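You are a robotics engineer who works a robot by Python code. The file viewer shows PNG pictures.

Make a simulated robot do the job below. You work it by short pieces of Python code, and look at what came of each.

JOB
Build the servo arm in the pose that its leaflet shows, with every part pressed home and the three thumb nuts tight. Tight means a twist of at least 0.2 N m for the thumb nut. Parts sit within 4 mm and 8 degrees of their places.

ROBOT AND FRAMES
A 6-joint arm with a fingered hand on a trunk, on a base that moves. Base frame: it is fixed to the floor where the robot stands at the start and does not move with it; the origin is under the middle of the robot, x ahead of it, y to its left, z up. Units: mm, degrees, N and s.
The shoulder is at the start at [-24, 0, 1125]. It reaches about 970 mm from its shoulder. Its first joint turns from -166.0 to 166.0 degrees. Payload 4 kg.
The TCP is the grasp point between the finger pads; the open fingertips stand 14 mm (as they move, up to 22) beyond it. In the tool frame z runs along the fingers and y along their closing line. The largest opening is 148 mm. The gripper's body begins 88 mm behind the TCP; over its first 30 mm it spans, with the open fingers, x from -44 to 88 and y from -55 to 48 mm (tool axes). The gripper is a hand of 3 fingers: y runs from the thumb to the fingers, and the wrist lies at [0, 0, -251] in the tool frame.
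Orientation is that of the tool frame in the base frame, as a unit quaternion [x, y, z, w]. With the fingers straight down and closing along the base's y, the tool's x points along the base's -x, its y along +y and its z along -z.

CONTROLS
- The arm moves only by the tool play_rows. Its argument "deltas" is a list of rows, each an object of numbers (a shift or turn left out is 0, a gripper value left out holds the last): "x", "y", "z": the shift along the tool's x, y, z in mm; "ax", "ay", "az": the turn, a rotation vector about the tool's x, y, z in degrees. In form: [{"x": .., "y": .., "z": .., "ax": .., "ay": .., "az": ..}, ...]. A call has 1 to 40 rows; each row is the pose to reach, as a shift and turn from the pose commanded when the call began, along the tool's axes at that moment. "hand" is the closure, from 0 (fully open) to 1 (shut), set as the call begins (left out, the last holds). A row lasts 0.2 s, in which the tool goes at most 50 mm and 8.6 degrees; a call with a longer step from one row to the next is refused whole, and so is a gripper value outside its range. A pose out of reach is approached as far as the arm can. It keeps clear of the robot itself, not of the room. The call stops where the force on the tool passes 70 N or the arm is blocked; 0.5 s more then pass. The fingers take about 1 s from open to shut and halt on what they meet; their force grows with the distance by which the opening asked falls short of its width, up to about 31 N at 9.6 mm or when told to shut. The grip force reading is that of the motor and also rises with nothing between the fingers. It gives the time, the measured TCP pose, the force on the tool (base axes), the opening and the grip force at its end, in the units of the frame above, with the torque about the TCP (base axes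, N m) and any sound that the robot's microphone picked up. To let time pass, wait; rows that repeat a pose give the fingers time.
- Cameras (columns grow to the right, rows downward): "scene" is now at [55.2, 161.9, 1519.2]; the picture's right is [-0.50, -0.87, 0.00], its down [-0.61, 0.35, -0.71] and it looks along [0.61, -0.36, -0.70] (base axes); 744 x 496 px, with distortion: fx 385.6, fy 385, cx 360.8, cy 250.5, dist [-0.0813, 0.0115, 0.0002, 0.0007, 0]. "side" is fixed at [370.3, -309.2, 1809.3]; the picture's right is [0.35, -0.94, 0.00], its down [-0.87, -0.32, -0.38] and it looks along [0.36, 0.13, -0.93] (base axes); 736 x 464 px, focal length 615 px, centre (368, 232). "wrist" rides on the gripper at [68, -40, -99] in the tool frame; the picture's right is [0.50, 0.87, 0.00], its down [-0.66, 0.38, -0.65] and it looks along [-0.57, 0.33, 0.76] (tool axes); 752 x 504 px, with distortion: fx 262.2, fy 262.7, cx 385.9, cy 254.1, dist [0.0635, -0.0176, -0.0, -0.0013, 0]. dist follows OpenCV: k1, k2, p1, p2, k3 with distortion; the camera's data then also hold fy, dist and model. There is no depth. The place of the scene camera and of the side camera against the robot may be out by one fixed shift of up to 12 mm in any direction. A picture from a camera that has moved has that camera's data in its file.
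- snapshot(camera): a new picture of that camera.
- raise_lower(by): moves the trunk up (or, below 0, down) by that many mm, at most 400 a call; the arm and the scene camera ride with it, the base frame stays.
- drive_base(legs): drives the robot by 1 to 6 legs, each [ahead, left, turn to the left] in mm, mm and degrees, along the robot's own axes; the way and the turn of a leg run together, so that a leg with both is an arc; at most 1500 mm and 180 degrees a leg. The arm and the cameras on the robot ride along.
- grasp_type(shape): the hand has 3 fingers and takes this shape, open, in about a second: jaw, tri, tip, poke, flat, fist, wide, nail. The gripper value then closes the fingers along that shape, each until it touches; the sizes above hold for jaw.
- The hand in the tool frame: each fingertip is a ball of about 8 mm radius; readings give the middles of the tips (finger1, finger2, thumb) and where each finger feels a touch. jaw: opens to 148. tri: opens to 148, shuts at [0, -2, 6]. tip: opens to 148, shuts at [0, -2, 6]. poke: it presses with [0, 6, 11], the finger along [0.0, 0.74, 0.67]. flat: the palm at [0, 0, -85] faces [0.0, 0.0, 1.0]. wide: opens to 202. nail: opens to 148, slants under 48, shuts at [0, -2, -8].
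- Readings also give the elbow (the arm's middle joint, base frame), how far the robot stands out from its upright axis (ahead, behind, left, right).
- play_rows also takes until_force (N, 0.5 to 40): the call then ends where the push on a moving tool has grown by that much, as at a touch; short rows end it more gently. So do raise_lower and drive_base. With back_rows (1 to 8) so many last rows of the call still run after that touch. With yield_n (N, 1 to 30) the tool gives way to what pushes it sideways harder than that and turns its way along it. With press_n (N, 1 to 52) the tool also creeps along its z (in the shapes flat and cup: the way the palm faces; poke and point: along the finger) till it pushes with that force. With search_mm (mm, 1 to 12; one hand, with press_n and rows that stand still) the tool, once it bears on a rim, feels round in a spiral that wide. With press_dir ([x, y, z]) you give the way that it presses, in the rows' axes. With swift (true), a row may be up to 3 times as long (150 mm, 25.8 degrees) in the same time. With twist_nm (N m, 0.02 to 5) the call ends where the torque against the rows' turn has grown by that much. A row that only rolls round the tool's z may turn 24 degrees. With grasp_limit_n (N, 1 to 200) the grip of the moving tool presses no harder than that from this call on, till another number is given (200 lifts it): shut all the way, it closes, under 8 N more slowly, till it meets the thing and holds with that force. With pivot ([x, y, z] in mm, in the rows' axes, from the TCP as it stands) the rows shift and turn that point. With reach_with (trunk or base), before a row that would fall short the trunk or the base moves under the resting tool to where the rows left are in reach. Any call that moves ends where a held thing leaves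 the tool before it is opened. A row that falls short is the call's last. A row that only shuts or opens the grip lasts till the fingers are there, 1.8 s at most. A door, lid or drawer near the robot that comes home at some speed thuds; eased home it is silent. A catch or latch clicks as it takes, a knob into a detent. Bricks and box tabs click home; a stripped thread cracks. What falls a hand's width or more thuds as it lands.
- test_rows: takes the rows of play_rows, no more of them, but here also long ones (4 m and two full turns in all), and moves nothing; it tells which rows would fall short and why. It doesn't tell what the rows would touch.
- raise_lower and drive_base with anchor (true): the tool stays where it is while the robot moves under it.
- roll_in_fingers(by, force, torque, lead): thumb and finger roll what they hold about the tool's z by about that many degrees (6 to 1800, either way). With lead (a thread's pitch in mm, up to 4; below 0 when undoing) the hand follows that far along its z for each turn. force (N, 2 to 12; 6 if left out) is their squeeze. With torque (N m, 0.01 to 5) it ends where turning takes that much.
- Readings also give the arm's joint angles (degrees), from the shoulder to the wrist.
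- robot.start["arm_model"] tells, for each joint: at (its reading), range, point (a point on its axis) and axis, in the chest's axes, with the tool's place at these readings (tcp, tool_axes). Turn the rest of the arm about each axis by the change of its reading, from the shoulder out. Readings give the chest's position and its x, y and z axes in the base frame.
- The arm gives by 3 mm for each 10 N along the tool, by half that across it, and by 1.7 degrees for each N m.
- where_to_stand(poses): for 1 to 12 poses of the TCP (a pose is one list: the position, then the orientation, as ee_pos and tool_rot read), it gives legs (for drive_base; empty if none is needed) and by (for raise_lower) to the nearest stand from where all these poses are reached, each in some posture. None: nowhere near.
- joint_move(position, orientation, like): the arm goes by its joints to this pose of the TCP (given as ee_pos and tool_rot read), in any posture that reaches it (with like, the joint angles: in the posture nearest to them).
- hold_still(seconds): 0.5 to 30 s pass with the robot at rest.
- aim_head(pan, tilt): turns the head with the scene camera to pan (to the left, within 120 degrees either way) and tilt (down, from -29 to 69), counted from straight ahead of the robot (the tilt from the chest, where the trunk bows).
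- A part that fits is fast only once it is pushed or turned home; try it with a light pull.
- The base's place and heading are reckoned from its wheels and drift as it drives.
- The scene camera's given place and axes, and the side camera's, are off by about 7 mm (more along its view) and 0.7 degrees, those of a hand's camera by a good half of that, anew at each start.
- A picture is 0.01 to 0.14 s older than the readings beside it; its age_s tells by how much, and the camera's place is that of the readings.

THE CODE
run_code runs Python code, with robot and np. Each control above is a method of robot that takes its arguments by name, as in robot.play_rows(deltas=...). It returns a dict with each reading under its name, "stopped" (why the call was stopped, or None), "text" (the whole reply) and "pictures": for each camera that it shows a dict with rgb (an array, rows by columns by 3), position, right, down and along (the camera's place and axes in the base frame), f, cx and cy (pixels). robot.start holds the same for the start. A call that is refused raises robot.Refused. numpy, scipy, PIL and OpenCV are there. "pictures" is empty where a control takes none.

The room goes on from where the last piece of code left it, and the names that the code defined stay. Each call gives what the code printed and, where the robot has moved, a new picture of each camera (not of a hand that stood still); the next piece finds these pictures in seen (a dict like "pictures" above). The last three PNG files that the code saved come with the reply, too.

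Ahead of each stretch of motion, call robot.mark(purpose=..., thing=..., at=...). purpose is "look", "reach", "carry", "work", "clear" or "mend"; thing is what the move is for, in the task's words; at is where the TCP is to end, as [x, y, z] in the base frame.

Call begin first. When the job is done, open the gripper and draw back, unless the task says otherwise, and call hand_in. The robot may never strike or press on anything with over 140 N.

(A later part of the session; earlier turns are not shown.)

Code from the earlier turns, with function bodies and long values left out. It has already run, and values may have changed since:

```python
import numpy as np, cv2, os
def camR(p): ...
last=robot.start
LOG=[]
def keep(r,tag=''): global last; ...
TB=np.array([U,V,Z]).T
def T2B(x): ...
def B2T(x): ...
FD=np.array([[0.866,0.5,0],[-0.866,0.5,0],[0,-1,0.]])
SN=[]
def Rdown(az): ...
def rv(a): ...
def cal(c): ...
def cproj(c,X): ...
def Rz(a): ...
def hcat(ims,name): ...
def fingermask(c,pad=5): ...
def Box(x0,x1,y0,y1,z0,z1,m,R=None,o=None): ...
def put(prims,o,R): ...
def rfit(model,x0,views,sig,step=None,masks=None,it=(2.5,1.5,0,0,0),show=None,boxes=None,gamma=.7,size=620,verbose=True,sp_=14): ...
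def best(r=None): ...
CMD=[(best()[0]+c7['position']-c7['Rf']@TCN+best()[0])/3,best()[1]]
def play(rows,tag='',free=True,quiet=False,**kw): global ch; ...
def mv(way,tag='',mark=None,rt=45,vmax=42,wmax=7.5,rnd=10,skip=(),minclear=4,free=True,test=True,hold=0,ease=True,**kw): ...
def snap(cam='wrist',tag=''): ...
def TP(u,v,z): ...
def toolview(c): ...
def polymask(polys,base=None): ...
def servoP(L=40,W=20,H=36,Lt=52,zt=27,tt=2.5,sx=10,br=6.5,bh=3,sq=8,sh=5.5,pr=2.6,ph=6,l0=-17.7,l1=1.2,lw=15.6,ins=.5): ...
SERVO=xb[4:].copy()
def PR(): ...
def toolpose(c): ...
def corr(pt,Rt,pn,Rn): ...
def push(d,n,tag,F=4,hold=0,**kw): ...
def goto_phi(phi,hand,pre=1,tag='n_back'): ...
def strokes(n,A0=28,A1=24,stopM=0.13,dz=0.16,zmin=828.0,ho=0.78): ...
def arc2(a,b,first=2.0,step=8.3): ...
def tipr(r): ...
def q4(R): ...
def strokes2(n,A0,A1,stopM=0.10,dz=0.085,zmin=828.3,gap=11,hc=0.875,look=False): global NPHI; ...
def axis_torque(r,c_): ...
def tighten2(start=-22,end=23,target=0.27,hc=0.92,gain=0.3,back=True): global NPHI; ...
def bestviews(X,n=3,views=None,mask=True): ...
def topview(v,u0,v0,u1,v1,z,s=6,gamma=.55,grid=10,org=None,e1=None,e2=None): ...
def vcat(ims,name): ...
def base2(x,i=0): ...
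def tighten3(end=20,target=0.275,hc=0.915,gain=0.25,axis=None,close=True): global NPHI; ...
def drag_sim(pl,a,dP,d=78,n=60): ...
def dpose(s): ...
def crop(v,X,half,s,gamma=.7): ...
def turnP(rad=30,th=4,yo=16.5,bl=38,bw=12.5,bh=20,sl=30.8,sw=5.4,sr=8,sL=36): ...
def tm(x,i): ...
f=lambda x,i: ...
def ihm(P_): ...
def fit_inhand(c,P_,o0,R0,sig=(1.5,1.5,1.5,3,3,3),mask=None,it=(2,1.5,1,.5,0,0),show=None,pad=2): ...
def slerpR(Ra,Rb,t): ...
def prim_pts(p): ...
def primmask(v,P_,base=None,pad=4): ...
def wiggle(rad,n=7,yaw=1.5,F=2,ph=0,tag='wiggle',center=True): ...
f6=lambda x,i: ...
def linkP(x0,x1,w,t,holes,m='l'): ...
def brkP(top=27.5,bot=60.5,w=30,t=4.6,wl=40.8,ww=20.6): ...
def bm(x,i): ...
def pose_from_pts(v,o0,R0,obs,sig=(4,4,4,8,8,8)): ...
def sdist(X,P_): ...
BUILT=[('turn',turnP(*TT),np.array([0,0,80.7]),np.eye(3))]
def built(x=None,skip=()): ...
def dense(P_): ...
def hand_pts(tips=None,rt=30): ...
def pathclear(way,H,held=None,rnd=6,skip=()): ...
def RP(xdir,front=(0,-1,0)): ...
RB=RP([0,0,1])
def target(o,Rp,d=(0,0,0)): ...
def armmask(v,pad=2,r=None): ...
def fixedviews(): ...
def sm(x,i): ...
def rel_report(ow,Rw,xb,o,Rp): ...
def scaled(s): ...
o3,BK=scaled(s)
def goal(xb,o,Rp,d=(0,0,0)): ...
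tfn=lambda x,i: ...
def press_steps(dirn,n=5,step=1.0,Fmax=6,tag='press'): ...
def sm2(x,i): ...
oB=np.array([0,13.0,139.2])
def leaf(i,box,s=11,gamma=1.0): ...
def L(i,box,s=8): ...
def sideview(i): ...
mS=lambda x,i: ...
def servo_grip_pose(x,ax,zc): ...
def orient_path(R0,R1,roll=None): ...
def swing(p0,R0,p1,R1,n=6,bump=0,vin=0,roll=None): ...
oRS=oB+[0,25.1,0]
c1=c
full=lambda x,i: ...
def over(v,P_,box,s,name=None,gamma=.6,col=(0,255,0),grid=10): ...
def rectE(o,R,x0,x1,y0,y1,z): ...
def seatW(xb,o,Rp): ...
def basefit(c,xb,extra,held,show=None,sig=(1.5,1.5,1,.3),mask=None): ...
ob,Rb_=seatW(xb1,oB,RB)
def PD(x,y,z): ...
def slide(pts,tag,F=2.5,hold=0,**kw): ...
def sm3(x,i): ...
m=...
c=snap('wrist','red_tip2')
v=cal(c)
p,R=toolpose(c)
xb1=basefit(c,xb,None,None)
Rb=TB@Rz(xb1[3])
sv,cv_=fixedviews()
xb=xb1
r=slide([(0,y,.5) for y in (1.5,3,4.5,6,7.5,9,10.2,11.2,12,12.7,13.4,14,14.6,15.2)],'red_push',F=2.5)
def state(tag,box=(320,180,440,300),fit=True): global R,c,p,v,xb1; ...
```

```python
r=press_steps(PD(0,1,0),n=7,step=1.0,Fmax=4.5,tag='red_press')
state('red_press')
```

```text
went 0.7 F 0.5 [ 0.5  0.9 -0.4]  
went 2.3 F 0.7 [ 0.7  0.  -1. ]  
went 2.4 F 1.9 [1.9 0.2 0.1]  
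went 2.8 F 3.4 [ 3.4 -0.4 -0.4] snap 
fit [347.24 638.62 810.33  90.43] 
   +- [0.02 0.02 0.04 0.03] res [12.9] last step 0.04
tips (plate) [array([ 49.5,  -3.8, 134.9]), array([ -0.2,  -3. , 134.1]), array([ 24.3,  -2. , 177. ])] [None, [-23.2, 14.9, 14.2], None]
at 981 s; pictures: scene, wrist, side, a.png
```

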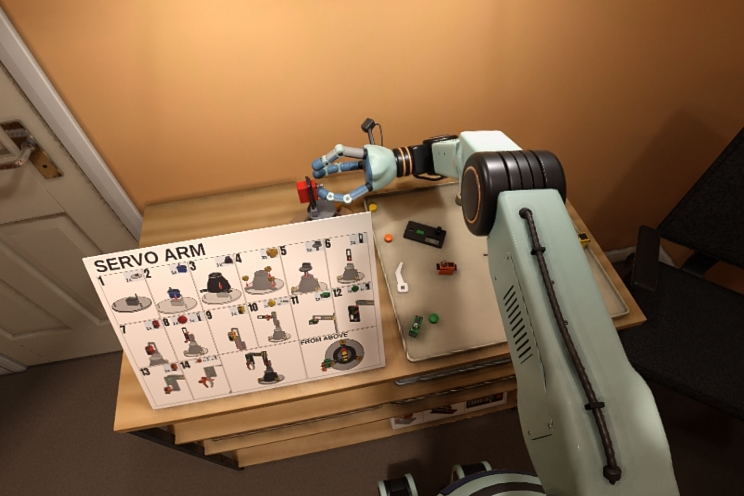

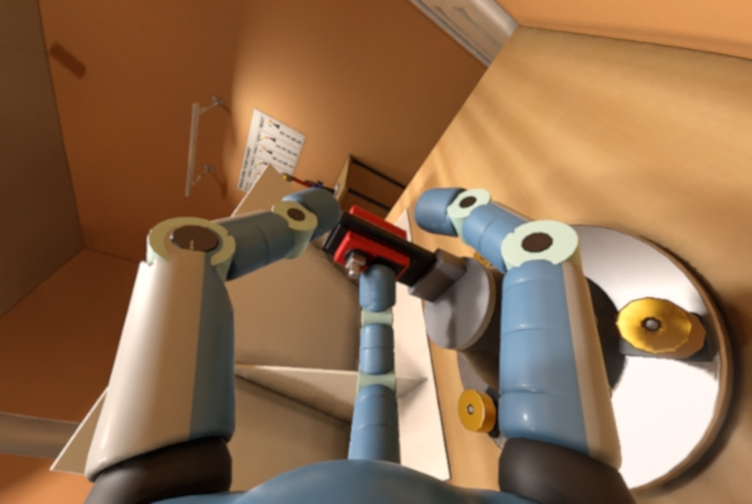

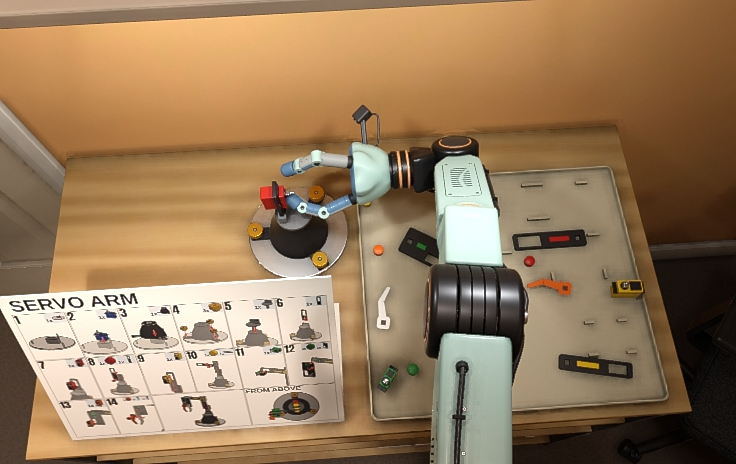

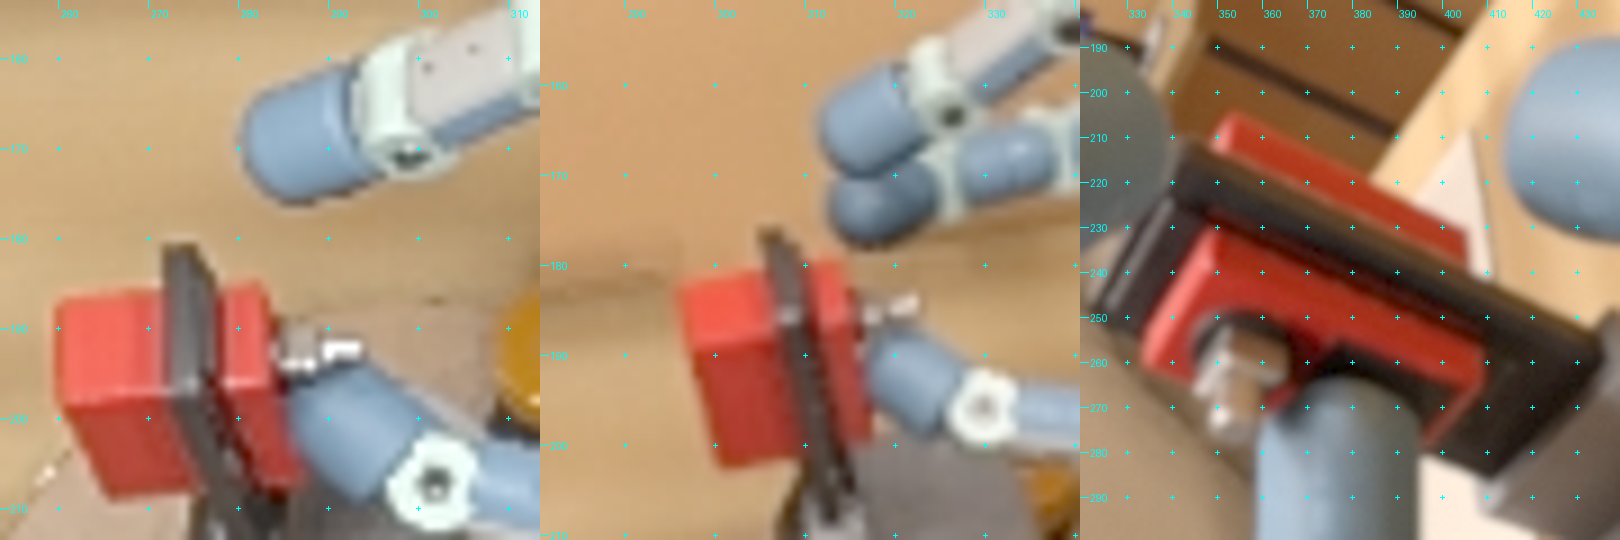

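```python
xb=xb1
BUILT.append(('red',servoP(*SERVO),oRS,RB))
idx=[i for i,r in enumerate(LOG) if r['tag']=='to_brk'][0]
for j in range(idx,idx+12):
    s=LOG[j]; p_,R_=best(s); tp=np.array(s['fingertips']); z=(p_+tp@R_.T)[:,2]
    print(j,s['tag'],B2T(p_).round(1),B2T(s['wrist_force']).round(1),s['opening'],s['grip_force'],s['shape'],s['fingertips'],z.round(1),s.get('touch'))
WV=[s for s in SN if s['cam']=='wrist' and 'pf' in s]
for X in (TP(832,590,810),TP(750,590,810)): print(bestviews(X,6))
ims=[topview(cal(SN[i]),700,540,890,640,810.4,6) for i in (156,157)]
vcat(ims,'a.png')
```

```text
453 to_brk [781.7 671.3 858.9] [ 0.6 -0.5 -0.3] 70.7 0.0 tip [[37.1, 20.4, 6.5], [-38.2, 21.3, 5.6], [-0.1, -42.8, 5.4]] [852.6 853.3 853.3] None
454 brk_down [779.9 670.7 820.3] [-0.4 -0.8  0.3] 70.7 0.0 tip [[37.1, 20.4, 6.5], [-38.2, 21.3, 5.6], [-0.1, -42.8, 5.4]] [813.9 814.5 815.1] None
455 grip [779.8 670.8 820.4] [-0.2  0.4  0.2] 34.4 15.2 tip [[4.7, 9.9, -1.4], [-5.1, 9.8, -1.3], [0.4, -25.1, 5.8]] [821.7 821.6 814.7] [[2.9, 8.3, -1.2], [-4.1, 9.3, -1.4], [0.3, -21.1, 3.8]]
456 brk_lift [781.6 664.2 869.7] [ 0.9 -0.3 -1.1] 33.7 3.6 tip [[12.7, 12.2, 2.6], [-11.5, 11.7, 2.7], [0.6, -26.3, 6.1]] [867.1 866.9 863.7] [[13.1, 8.8, 2.6], [-11.5, 10.0, 3.1], [0.3, -20.0, 4.9]]
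457 grip [781.6 664.3 869.7] [-0.4 -0.3  0. ] 31.6 7.4 tip [[14.2, 12.2, 2.9], [-13.4, 11.7, 3.5], [-0.8, -26.2, 7.8]] [866.7 866.1 861.9] [[13.7, 9.6, 4.1], [-14.3, 9.1, 4.1], [0.7, -20.0, 6.6]]
458 brk_carry [338.6 644.  982.5] [-0.3  0.6  0.1] 31.9 7.2 tip [[15.3, 11.2, 3.5], [-13.0, 13.3, 2.7], [0.2, -24.2, 5.8]] [997.2 969.2 982.1] [[15.9, 10.0, 4.1], [-13.2, 10.2, 3.2], [0.3, -19.8, 6.1]]
459 brk_in [335.3 643.5 963.7] [-0.2  1.3 -1.1] 31.7 7.3 tip [[14.5, 11.0, 3.2], [-12.0, 11.9, 2.5], [-0.5, -24.3, 5.5]] [977.6 951.3 962.9] [[14.1, 8.6, 3.2], [-13.1, 8.4, 4.5], [-0.1, -20.5, 4.7]]
460 brk_in2 [336.3 644.2 944.7] [-0.8 -0.1  1.7] 30.2 7.3 tip [[13.2, 12.2, 2.9], [-11.6, 12.4, 3.8], [-0.5, -24.3, 5.5]] [957.3 932.6 943.9] [[13.1, 8.9, 3.9], [-11.9, 8.7, 3.7], [-0.2, -21.2, 5.4]]
461 press [335.7 644.1 944.3] [0.1 1.2 2.4] 30.2 6.2 tip [[13.2, 12.2, 2.9], [-11.6, 12.4, 3.8], [-0.5, -24.3, 5.5]] [956.9 932.2 943.5] [[13.3, 8.8, 4.1], [-12.2, 9.0, 4.1], [-0.2, -21.2, 4.5]]
462 press [335.9 644.2 942.7] [-0.8  1.2  4.3] 29.5 7.2 tip [[13.2, 12.2, 2.9], [-11.5, 12.1, 2.6], [-0.5, -24.3, 5.5]] [955.4 930.9 942. ] [[14.1, 8.7, 2.1], [-12.3, 9.0, 3.5], [-0.7, -21.2, 6.2]]
463 press [336.  644.4 943. ] [-0.3  2.2  4.1] 29.5 6.7 tip [[13.2, 12.2, 2.9], [-11.5, 12.1, 2.6], [-0.5, -24.3, 5.5]] [955.6 931.1 942.2] [[12.5, 9.3, 3.3], [-12.1, 9.7, 3.3], [0.2, -20.4, 6.5]]
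464 press [335.9 644.1 942.1] [-0.6  1.4  5.4] 29.4 7.6 tip [[13.2, 12.2, 2.9], [-10.0, 11.8, 3.2], [-0.5, -24.3, 5.5]] [954.8 931.7 941.4] [[12.9, 9.5, 3.0], [-11.1, 9.1, 3.9], [-0.1, -21.0, 6.2]]
[(np.float64(134.09858992139417), 113, 125, np.float64(0.9), [289.0, 138.0]), (np.float64(175.73658983140018), 112, 169, np.float64(0.95), [305.0, 103.0]), (np.float64(1200.9920714977477), 145, 544, np.float64(0.32), [612.0, 383.0]), (np.float64(1202.3629220467988), 23, 554, np.float64(0.33), [657.0, 370.0]), (np.float64(1206.1102266296964), 71, 513, np.float64(0.29), [719.0, 368.0]), (np.float64(1245.4512714904631), 73, 511, np.float64(0.28), [679.0, 393.0])]
[(np.float64(225.5824992186024), 17, 180, np.float64(0.73), [154.0, 160.0]), (np.float64(249.54778542107348), 18, 216, np.float64(0.82), [202.0, 132.0]), (np.float64(263.5604838774783), 15, 241, np.float64(0.88), [222.0, 87.0]), (np.float64(813.7528365341535), 109, 389, np.float64(0.35), [659.0, 460.0]), (np.float64(814.8580525659598), 105, 391, np.float64(0.35), [660.0, 458.0]), (np.float64(816.3997255651749), 107, 392, np.float64(0.35), [657.0, 460.0])]
at 981 s; pictures: a.png
```

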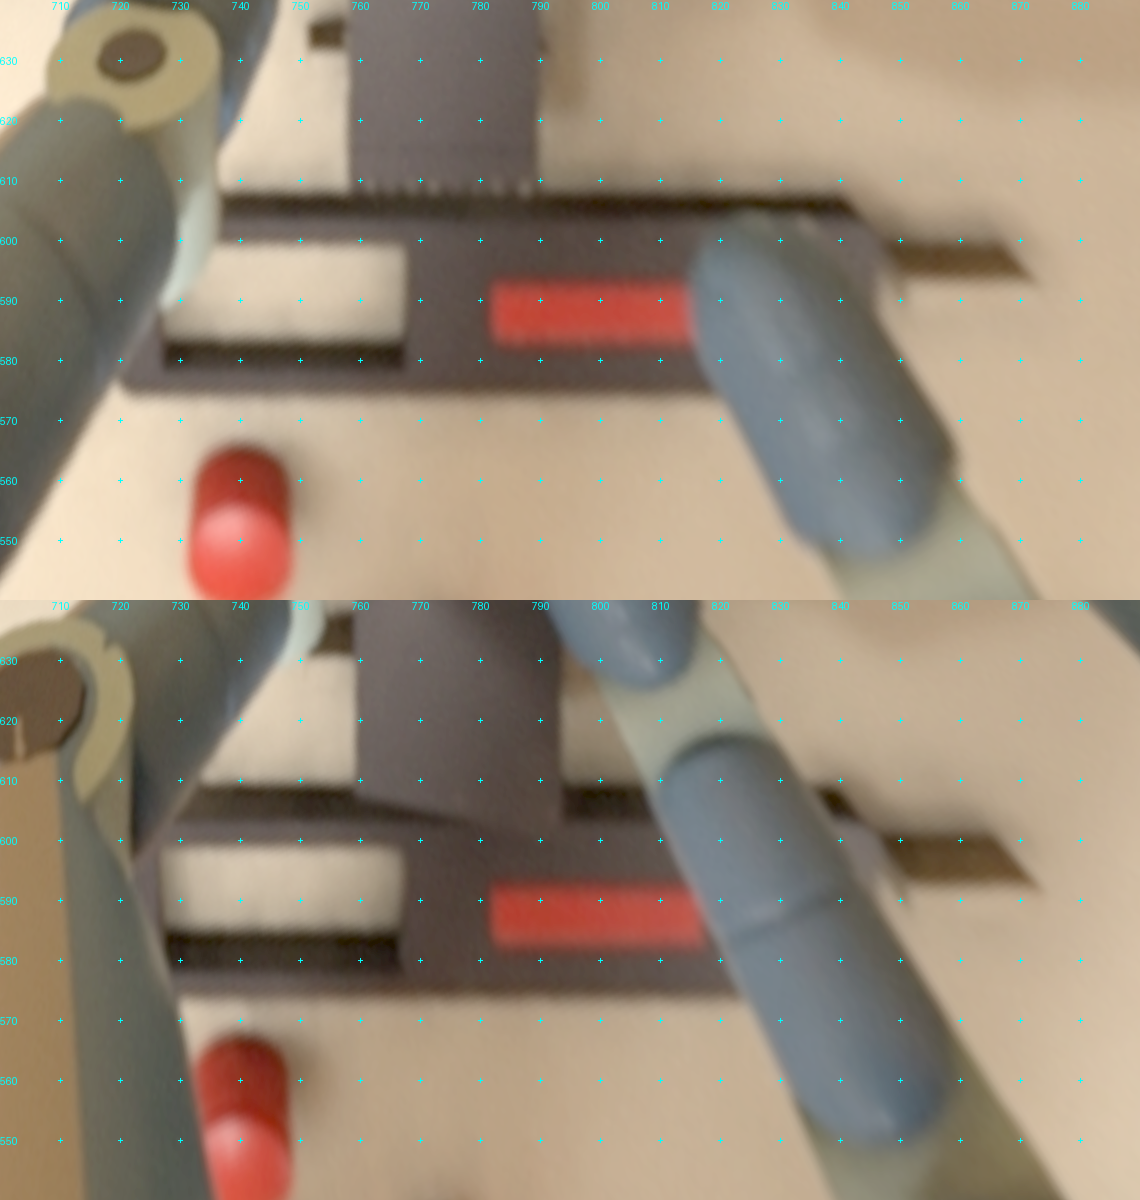

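```python
ims=[topview(cal(SN[i]),700,540,890,640,810.4,6) for i in (113,112)]
vcat(ims,'a.png')
ims=[crop(cal(SN[i]),TP(835,590,810),90,4) for i in (113,112)]
hcat(ims,'b.png')
```

```text
at 981 s; pictures: a.png, b.png
```

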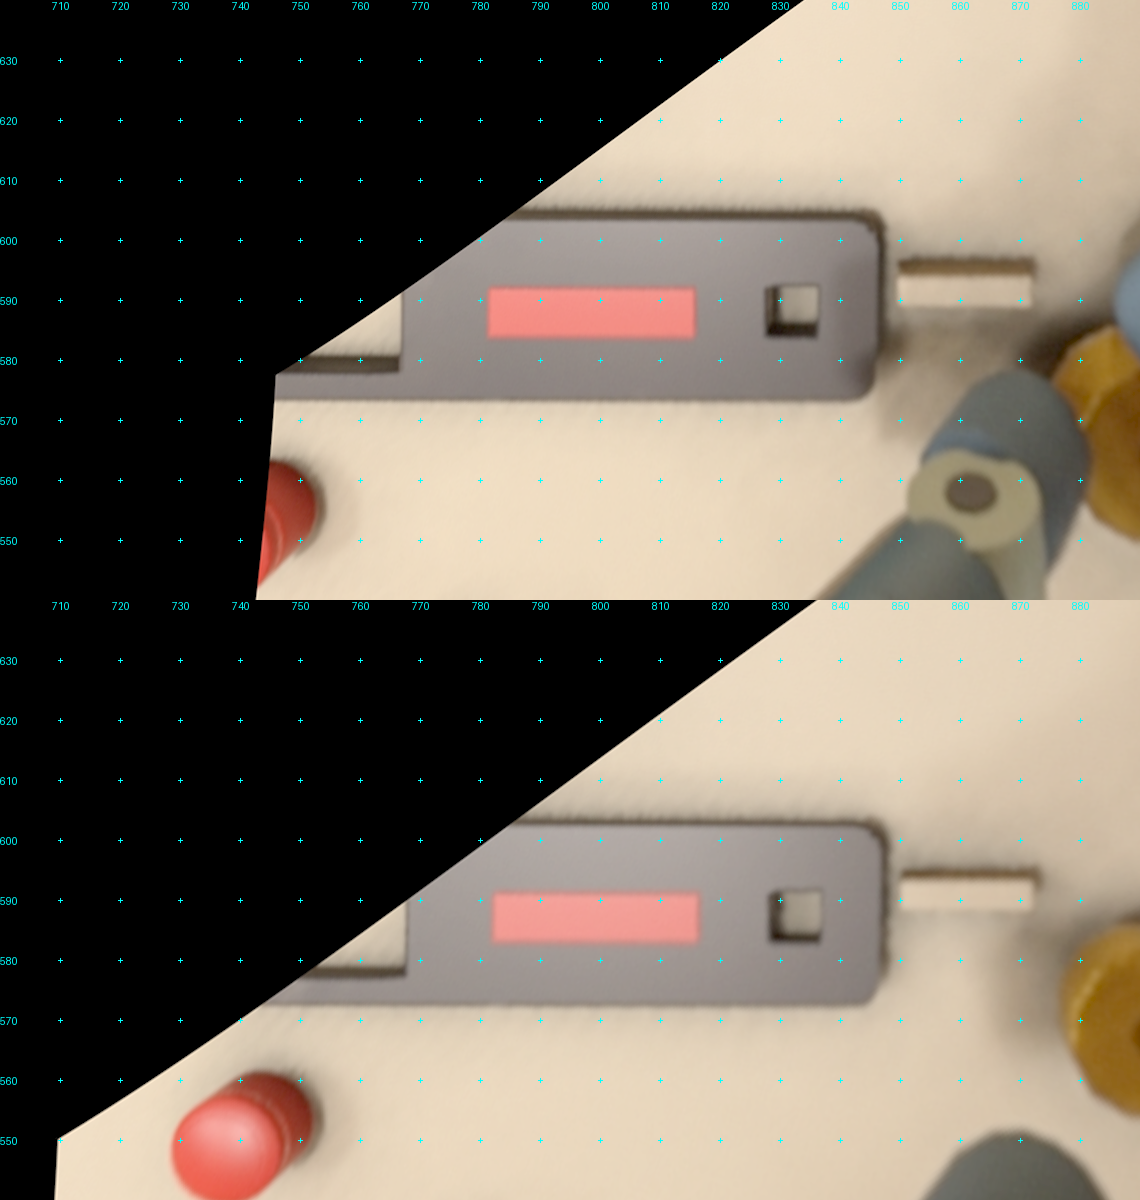

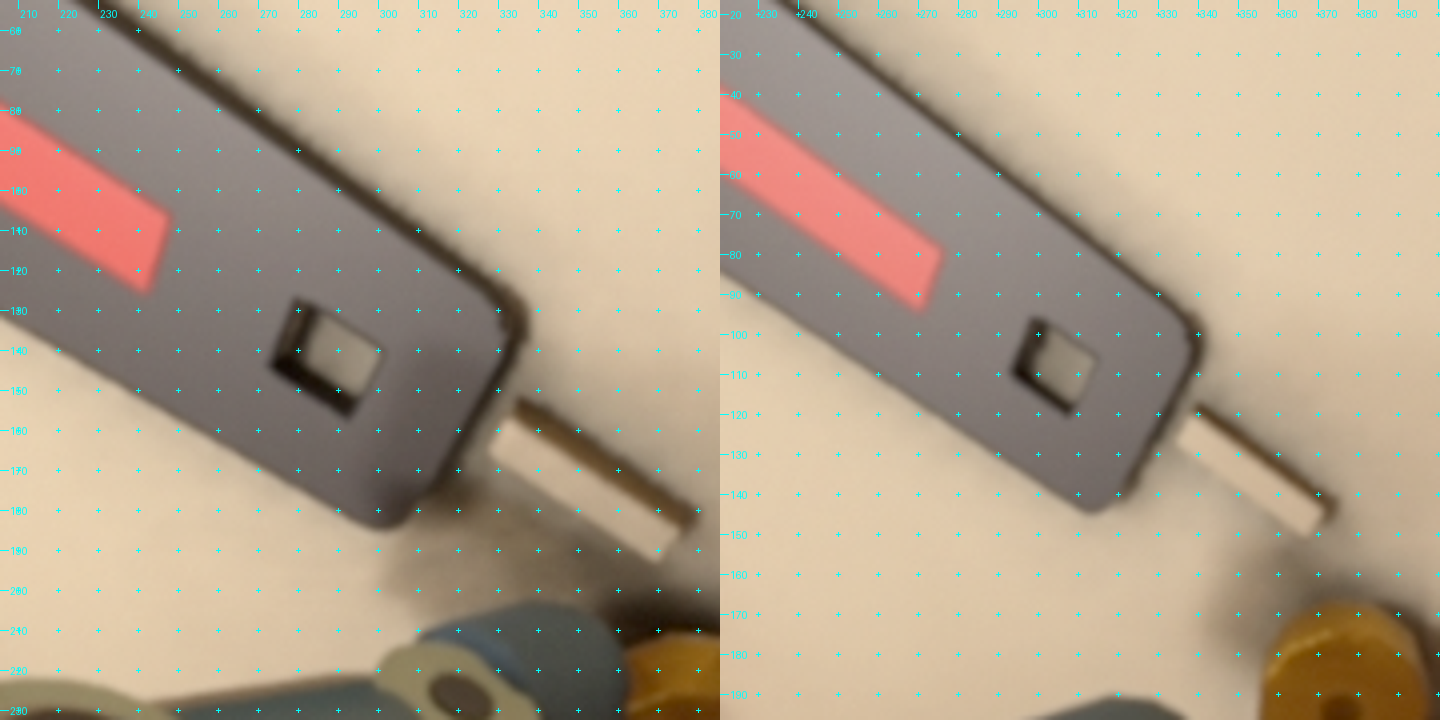

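```python
def linkS(x0,x1,w,t,hs,wc,wl,ww,s0,s1,sw): return linkP(x0,x1,w,t,[(0,0,hs,hs),(wc,0,wl,ww)])+[Box(s0,s1,-sw/2,sw/2,0,.15,'st')]
ids=(113,112,156,157,17)
vs=[cal(SN[i]) for i in ids]; ms=[fingermask(SN[i],5) for i in ids]
def mL(x,i):
    d=x[15+2*i:17+2*i]
    return put(linkS(*x[4:15]),TP(x[0]+d[0],x[1]+d[1],x[2]),TB@Rz(x[3]))
for k in (2,3):
    ms[k]=primmask(vs[k],put([Box(755,797,604,700,800,822,'b')],np.zeros(3),TB),ms[k],2)
x0=np.r_[832.3,588.2,811.5,180.3,-14.3,113.5,29.5,5.7,8.8,85.3,40.6,20.6,16.4,51,8.6,np.zeros(10)]
xl=rfit(mL,x0,vs,[2,2,2,1]+[1.5]*11+[.7]*10,step=[.25,.25,.25,.3]+[.25]*21,masks=ms,show='a.png',size=500)
```

```text
fit [831.79 589.05 811.8  179.89 -13.8  112.11  29.87   5.45   8.6   84.58  40.38  20.52  15.93  49.85   8.28   0.23  -0.26   0.77  -1.37   0.04   0.92
  -0.97   1.    -0.13  -0.19] 
   +- [0.32 0.31 0.02 0.01 0.06 0.09 0.01 0.02 0.04 0.05 0.04 0.02 0.06 0.05 0.02 0.31 0.31 0.32 0.31 0.33 0.31 0.36 0.31 0.32 0.31] res [5.4, 5.8, 5.1, 4.0, 3.9] last step 0.21
at 981 s; pictures: a.png
```

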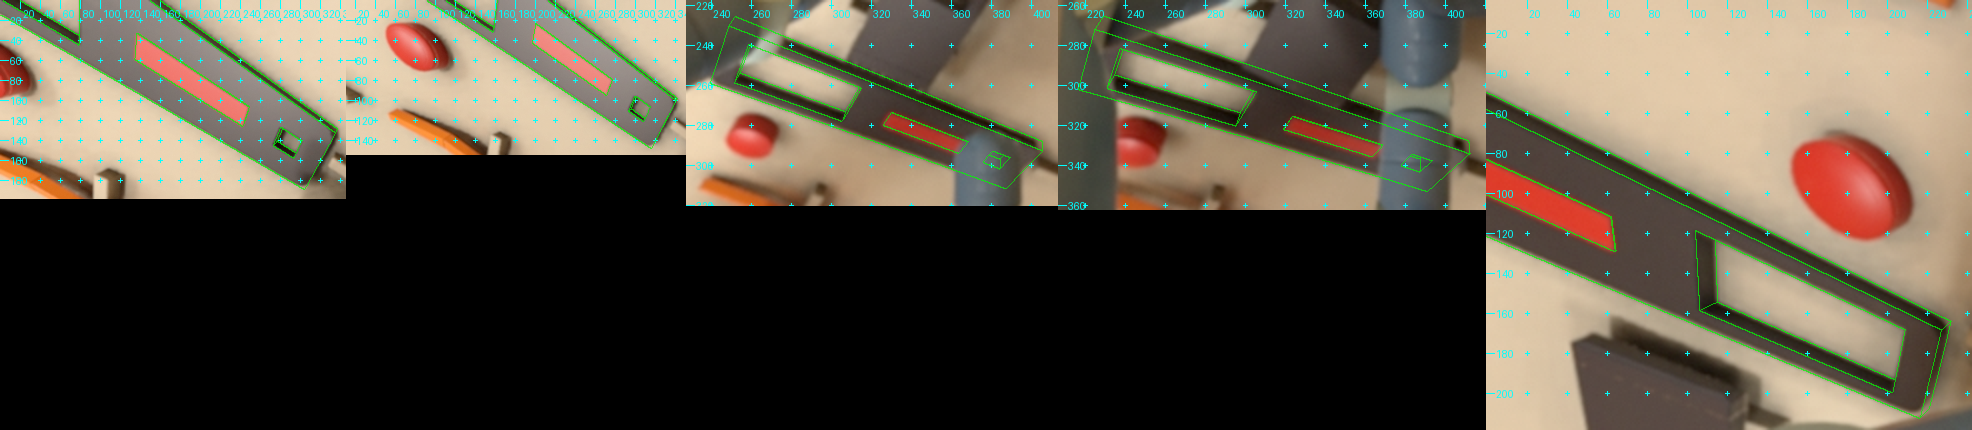

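```python
RL=xl[4:15].copy(); XL=xl[:4].copy()
def tipshow(s,r,box,sc):
    tv=toolview(s); E=[]
    for t in r['fingertips']:
        t=np.array(t); d=t-tv['position']; d/=np.linalg.norm(d); a=np.cross(d,[0,0,1.]); a/=np.linalg.norm(a); b=np.cross(d,a)
        E.append([t+8*(a*np.cos(q)+b*np.sin(q)) for q in np.linspace(0,2*np.pi,17)])
    for t in r.get('touch') or []:
        if t: t=np.array(t); E+=[[t-[1,0,0],t+[1,0,0]],[t-[0,1,0],t+[0,1,0]]]
    return over(tv,E,box,sc)
hcat([tipshow(SN[159],LOG[457],(310,170,470,320),5),tipshow(c1,[l for l in LOG if l['tag']=='red_carry'][0],(310,170,470,320),5)],'a.png')
```

```text
at 981 s; pictures: a.png
```

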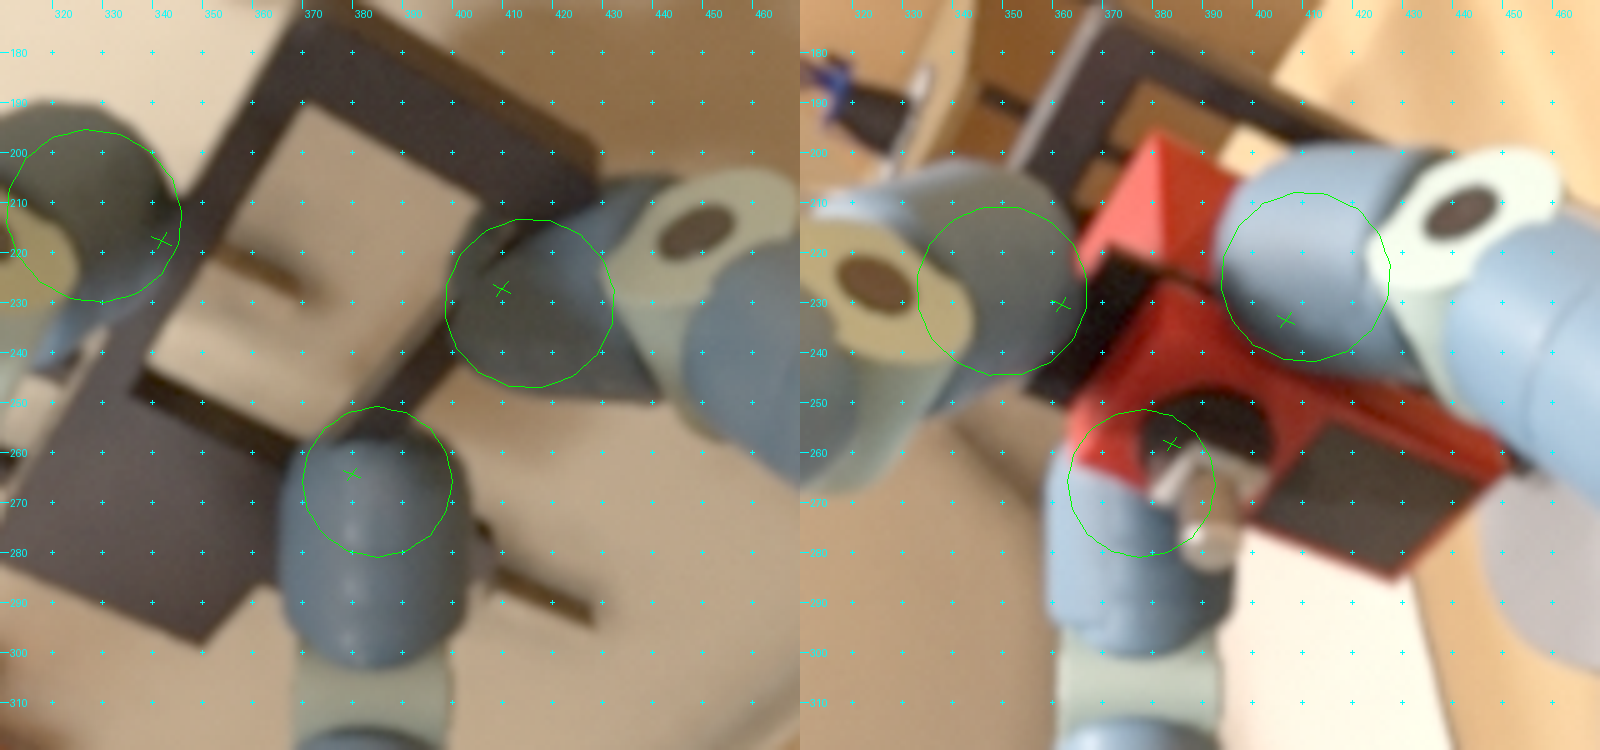

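```python
def flat_grip_pose(x,ax,ay,az_thumb,z):
    o=TP(x[0],x[1],0); R=TB@Rz(x[3]); return o+R@np.array([ax,ay,0])+[0,0,z],Rdown(x[3]+az_thumb+270)
robot.mark(purpose='clear',thing='red servo',at=[float(x) for x in CMD[0]+PD(0,-45,6)])
r=slide([(0,-3,0),(0,-12,0),(0,-28,2),(0,-41,5),(0,-45,6)],'red_off',F=0)
pg,Rg=flat_grip_pose(XL,20,7.0,-90,860)
robot.mark(purpose='reach',thing='red-stripe link',at=[float(x) for x in pg-[0,0,42]])
r=keep(robot.grasp_type(shape='nail'),'nail'); print(r['fingertips'],r['opening'])
p0,R0=CMD
way=swing(p0,R0,pg,Rg,7,bump=25,vin=0)
qs=pathclear(way,hand_pts(r['fingertips']),rnd=10); print(np.round(qs)[::4])
```

```text
[red_off] t=982.0 T [398.84 662.94 964.47] dev [ 0.19  0.09 -0.27] F(T) [ 0.1  0.6 -0.1] M(T) [ 0.   -0.02  0.05] open 42.8 grip 0.1 q [ 9 72 48 82 99 52]
   went (plate XYZ) [  0.2 -43.2   5.8]
[[69.6, 41.5, 6.2], [-69.4, 41.2, 5.9], [0.2, -81.3, 6.0]] 140.8
tilt 88 roll 90
hand [47, 60, 73, 78, 86, 90, 96, 105, 117, 131, 149, 166, 181, 190, 203, 221, 237, 249, 263, 277, 293, 310, 317]
floor [910, 904, 898, 893, 889, 884, 881, 877, 874, 872, 870, 867, 866, 864, 862, 860, 858, 856, 854, 852, 849, 846, 845]
rows 23 ikerr 0.0 maxdq 5.1 qend [ 25.  54.   0.  63.   4.  56. 150.] {'leaflet': (150, 37, 0), 'table': (45, 8, 22), 'wall': (77, 31, 0)}
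[[  9.  71.   0.  49.  80.  98.  54.]
 [ 12.  62.   0.  57.  65.  90.  70.]
 [ 15.  56.   0.  61.  51.  83.  88.]
 [ 18.  52.   0.  63.  37.  76. 106.]
 [ 21.  52.   0.  64.  23.  68. 124.]
 [ 24.  53.   0.  64.   9.  59. 142.]]
at 983 s; pictures: scene, wrist, side
```

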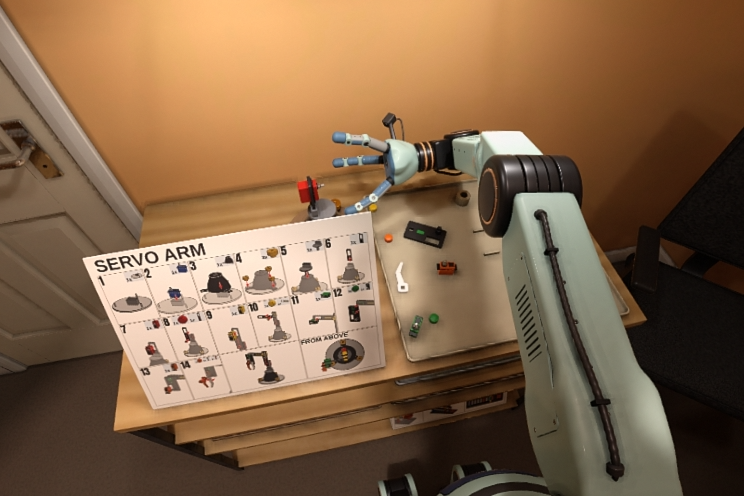

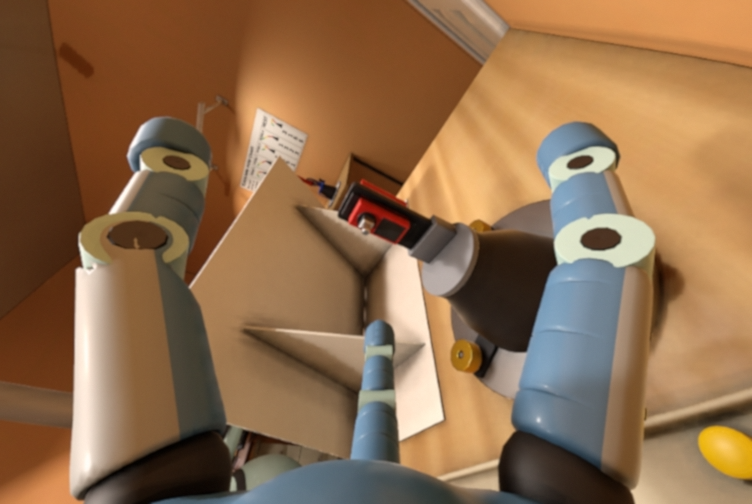

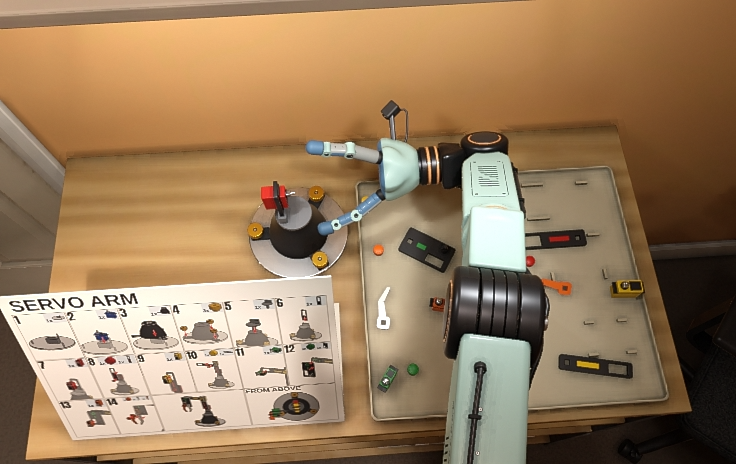

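```python
cA=snap('wrist','asm7')
r=mv(way,'to_rlink',rt=60,wmax=8,hold=1,hand=.69)
print(r['fingertips'],r['opening'])
c=snap('wrist','to_rlink'); v=cal(c)
mL1=lambda x,i:put(linkS(*RL),TP(*x[:3]),TB@Rz(x[3]))
x1=rfit(mL1,XL,[v],[2,2,.3,1],step=[.25,.25,.25,.3],masks=[fingermask(c,4)],show='a.png'); 
tipshow(c,r,(250,150,510,330),5).save('b.png')
```

```text
[to_rlink] t=986.9 T [813.56 582.44 857.15] dev [ 1.79  0.36 -2.85] F(T) [-0.1 -0.  -0.7] M(T) [-0.    0.02 -0.01] open 47.2 grip 0.1 q [ 25  54  63   4  56 150]
[[26.7, 14.7, -7.8], [-26.5, 14.8, -8.0], [-0.3, -30.9, -7.5]] 47.2
fit [832.57 589.17 810.72 179.72] 
   +- [0.05 0.04 0.05 0.03] res [6.4] last step 0.01
at 987 s; pictures: scene, wrist, side, a.png, b.png
```

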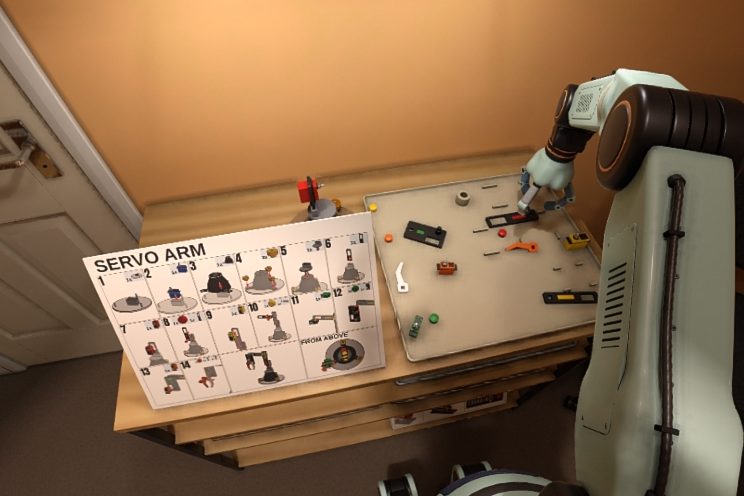

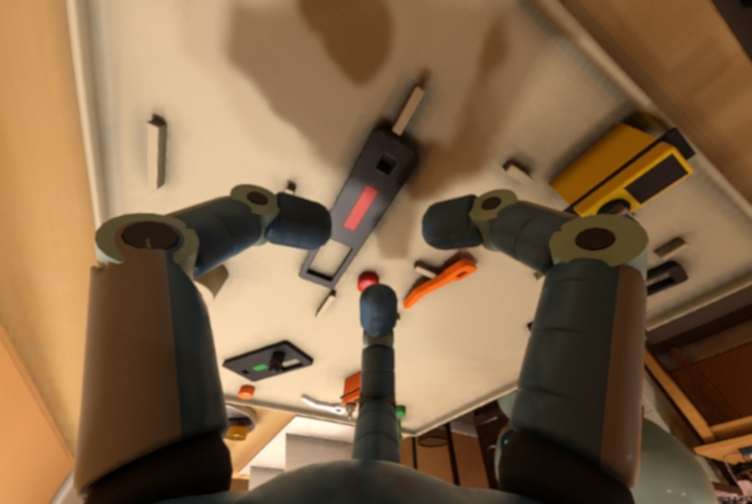

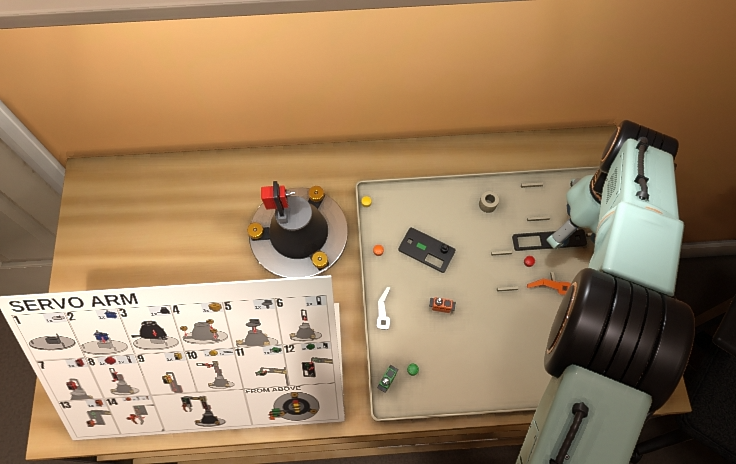

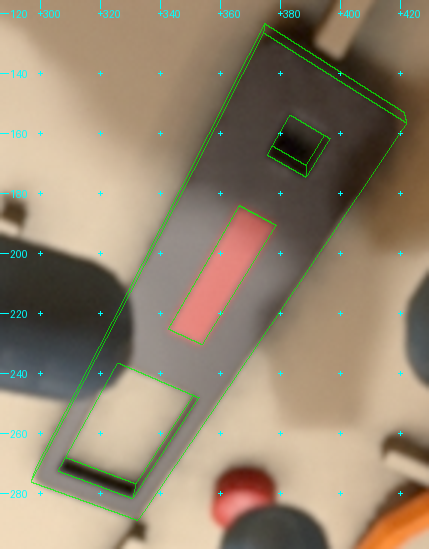

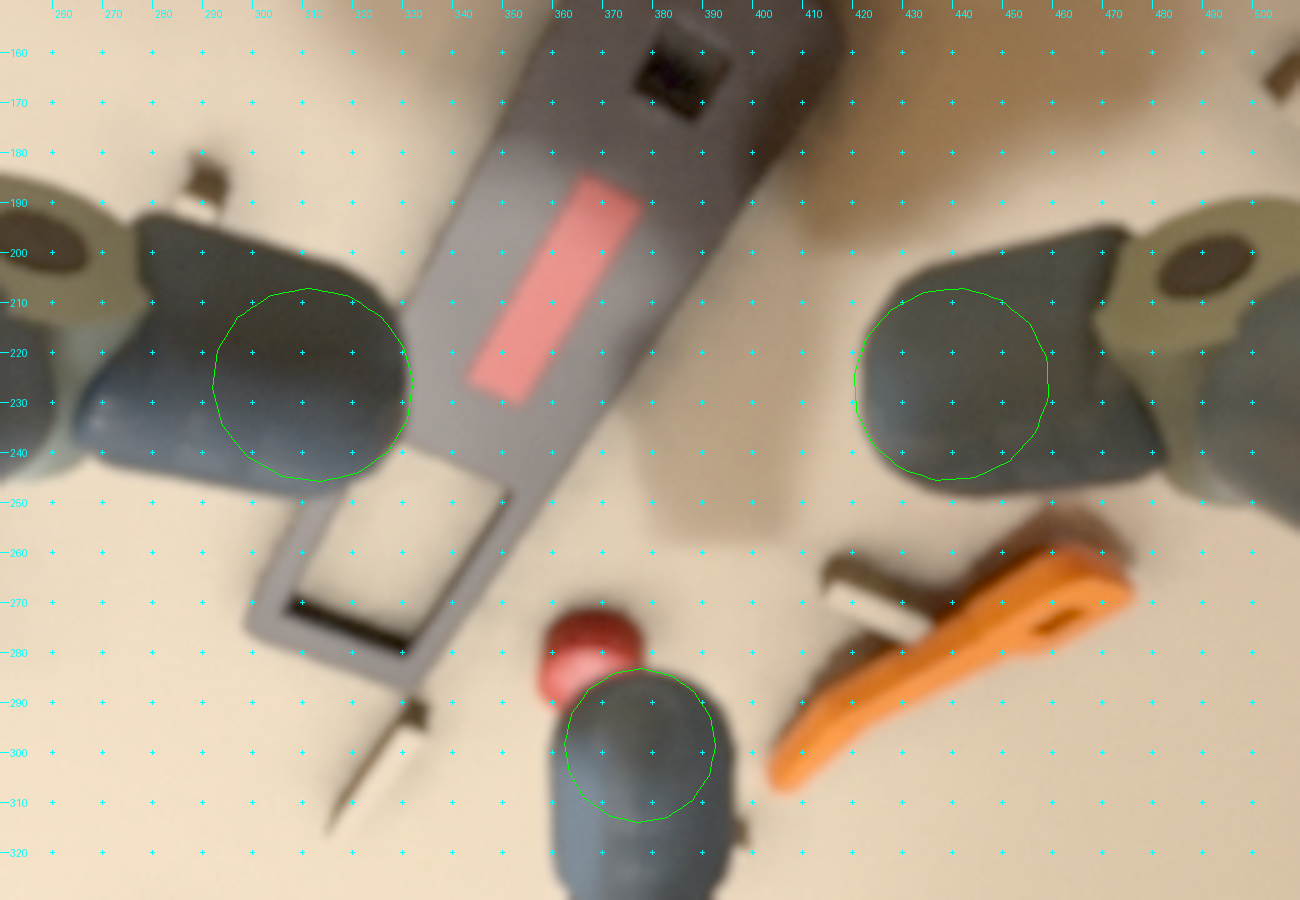

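```python
XL=np.array([832.5,589.2,811.0,179.75])
pn,Rn=toolpose(c)
pg,Rg=flat_grip_pose(XL,20,7.0,-90,815)
r=mv([corr(pg,Rg,pn,Rn)],'rlink_down',rt=31,vmax=16,hold=0)
print(B2T(best()[0]-pg))
r=push([0,0,-12],12,'rlink_touch',F=2.5); print(r['fingertips'],r.get('touch'))
c=snap('wrist','rlink_touch'); tipshow(c,r,(280,150,480,330),5).save('a.png')
```

```text
Traceback (most recent call last):
  File "code226", line 4, in <module>
    r=mv([corr(pg,Rg,pn,Rn)],'rlink_down',rt=31,vmax=16,hold=0)
  File "code39", line 35, in mv
    if e>1.5 or bad: raise RuntimeError('held back: ik %.1f %s q %s'%(e,bad,np.round(qs[-1])))
                     ^^^^^^^^^^^^^^^^^^^^^^^^^^^^^^^^^^^^^^^^^^^^^^^^^^^^^^^^^^^^^^^^^^^^^^^^^
RuntimeError: held back: ik 0.0 {'table': (2, 17, 3)} q [ 25.  58.   0.  63.   4.  52. 150.]
at 987 s; pictures: none, as the robot has not moved
```

```python
SK=('cone','table')
r=mv([corr(pg,Rg,pn,Rn)],'rlink_down',rt=31,vmax=16,hold=0,skip=SK)
print(B2T(best()[0]-pg))
r=push([0,0,-12],12,'rlink_touch',F=2.5); print(r['fingertips'],r.get('touch'))
c=snap('wrist','rlink_touch'); tipshow(c,r,(280,150,480,330),5).save('a.png')
```

```text
[rlink_down] t=988.1 T [810.97 582.57 816.78] dev [-0.27  0.64  0.08] F(T) [-0.4 -0.5  0.1] M(T) [ 0.03 -0.   -0.02] open 47.2 grip 0.0 q [ 25  58  62   4  52 150]
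[-1.5   0.29  1.78]
[rlink_touch] t=990.8 T [811.23 581.3  805.39] dev [ 0.06 -0.83  0.66] F(T) [0.5 0.1 0.3] M(T) [-0.01  0.03  0.03] open 47.2 grip 0.1 q [ 25  59  62   4  52 150]
[[26.7, 14.7, -7.8], [-26.5, 14.8, -8.0], [-0.3, -30.9, -7.5]] None
at 991 s; pictures: scene, wrist, side, a.png
```

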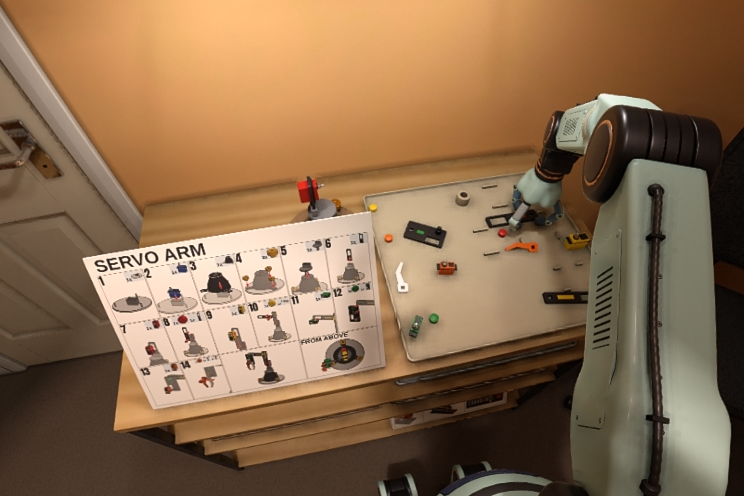

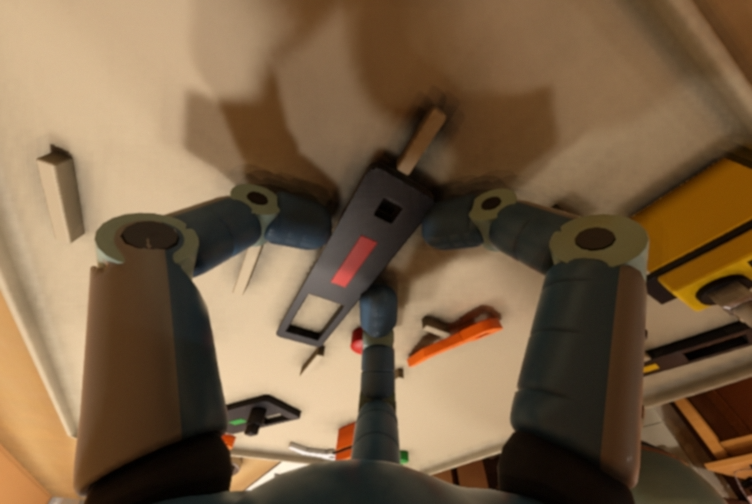

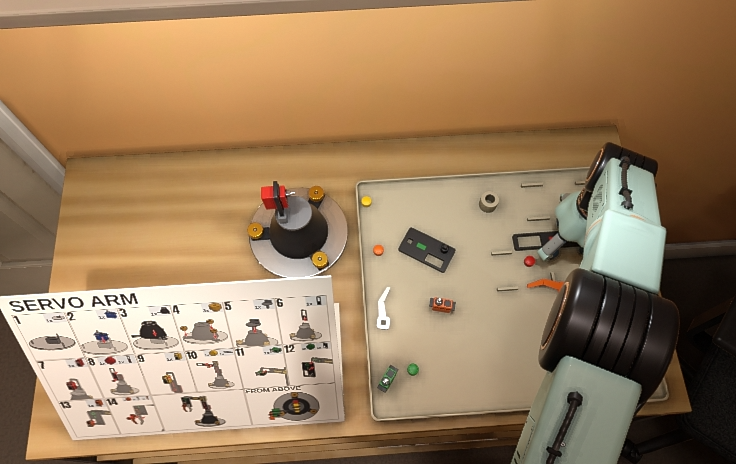

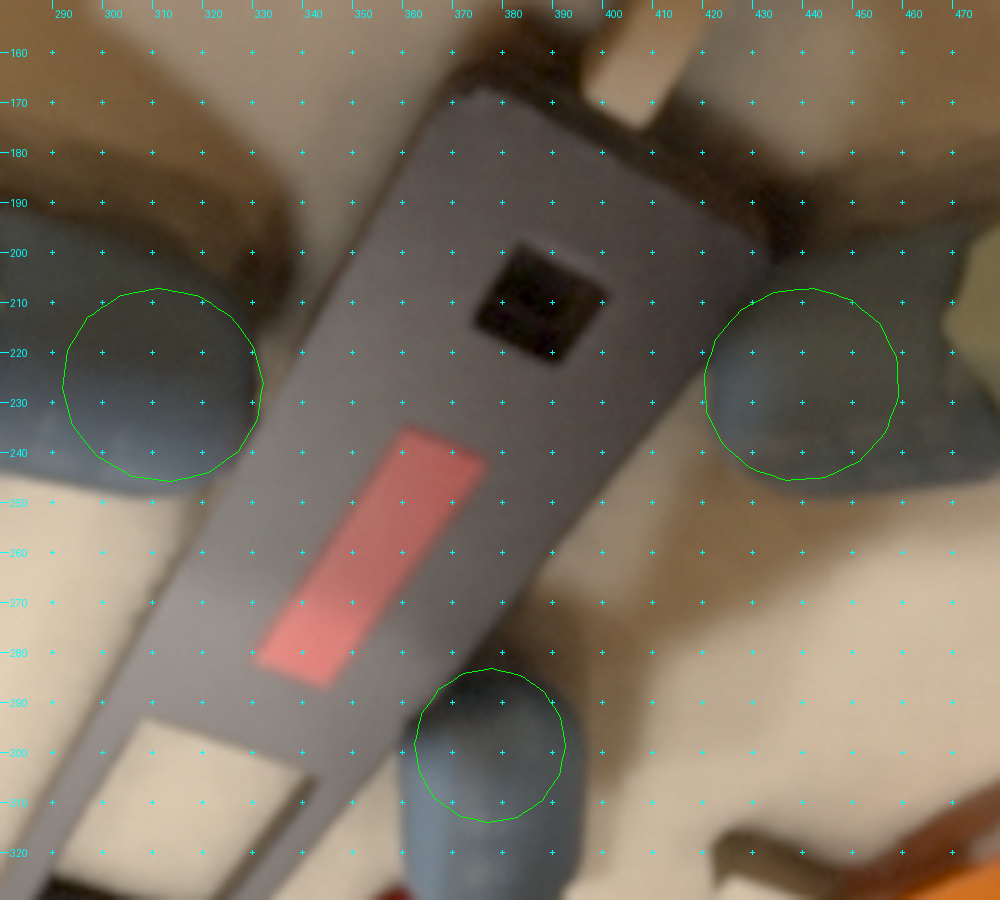

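```python
v=cal(c); p,R=toolpose(c)
def nailmask(c,pad=3):
    """fingers in the nail shape"""
    tv=toolview(c); m=np.full(c['rgb'].shape[:2],255,np.uint8)
    for d,tp in zip(FD,np.array(c['tips'],float)):
        rt=np.hypot(*tp[:2]); e=np.r_[tp[:2]/rt,0]
        chain=[(np.r_[d[:2]*40,-85],14),(np.r_[e[:2]*(rt*.55+52),-36],14),(tp+e*22+[0,0,-4],12),(tp+e*2,9.6)]
        for (a,ra),(b,rb) in zip(chain[:-1],chain[1:]):
            for s in np.linspace(0,1,14):
                X=a+(b-a)*s; Xc=(X-tv['position'])@camR(tv)
                if Xc[2]>15:
                    uv=cproj(tv,X)[0]; cv2.circle(m,(int(round(uv[0])),int(round(uv[1]))),int(262*(ra+(rb-ra)*s)*np.linalg.norm(Xc)**.5/Xc[2]**1.5+pad),0,-1)
    return m
o0=R.T@(TP(*XL[:3])-p); R0h=R.T@TB@Rz(XL[3])
oh,Rh=fit_inhand(c,linkS(*RL),o0,R0h,sig=(2,2,2,1,1,1),mask=nailmask(c),show='a.png'); print(o0,oh)
r=play([{'x':0.}]*3,'rlink_floor',free=False,press_n=3); print(r['fingertips'],r.get('touch'))
```

```text
fit [21.5  -7.51 -6.84 -0.06  0.39 -0.15] 
   +- [0.04 0.03 0.05 0.09 0.03 0.02] res [5.0] last step 0.04
[21.21 -8.03 -5.64] [21.5  -7.51 -6.84]
[rlink_floor] t=991.8 T [811.34 581.03 804.76] dev [ 0.18 -1.1   0.04] F(T) [-0.7 -0.3  2.2] M(T) [-0.04  0.01 -0.01] open 47.5 grip 0.0 q [ 25  60  62   4  52 150]
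   meanF(T) [0.   0.15 2.1 ]
[[26.3, 15.3, -8.5], [-26.5, 15.0, -7.7], [-0.3, -30.9, -7.5]] [[23.3, 12.2, -1.1], [-22.8, 13.0, 0.4], None]
at 992 s; pictures: scene, wrist, side, a.png
```

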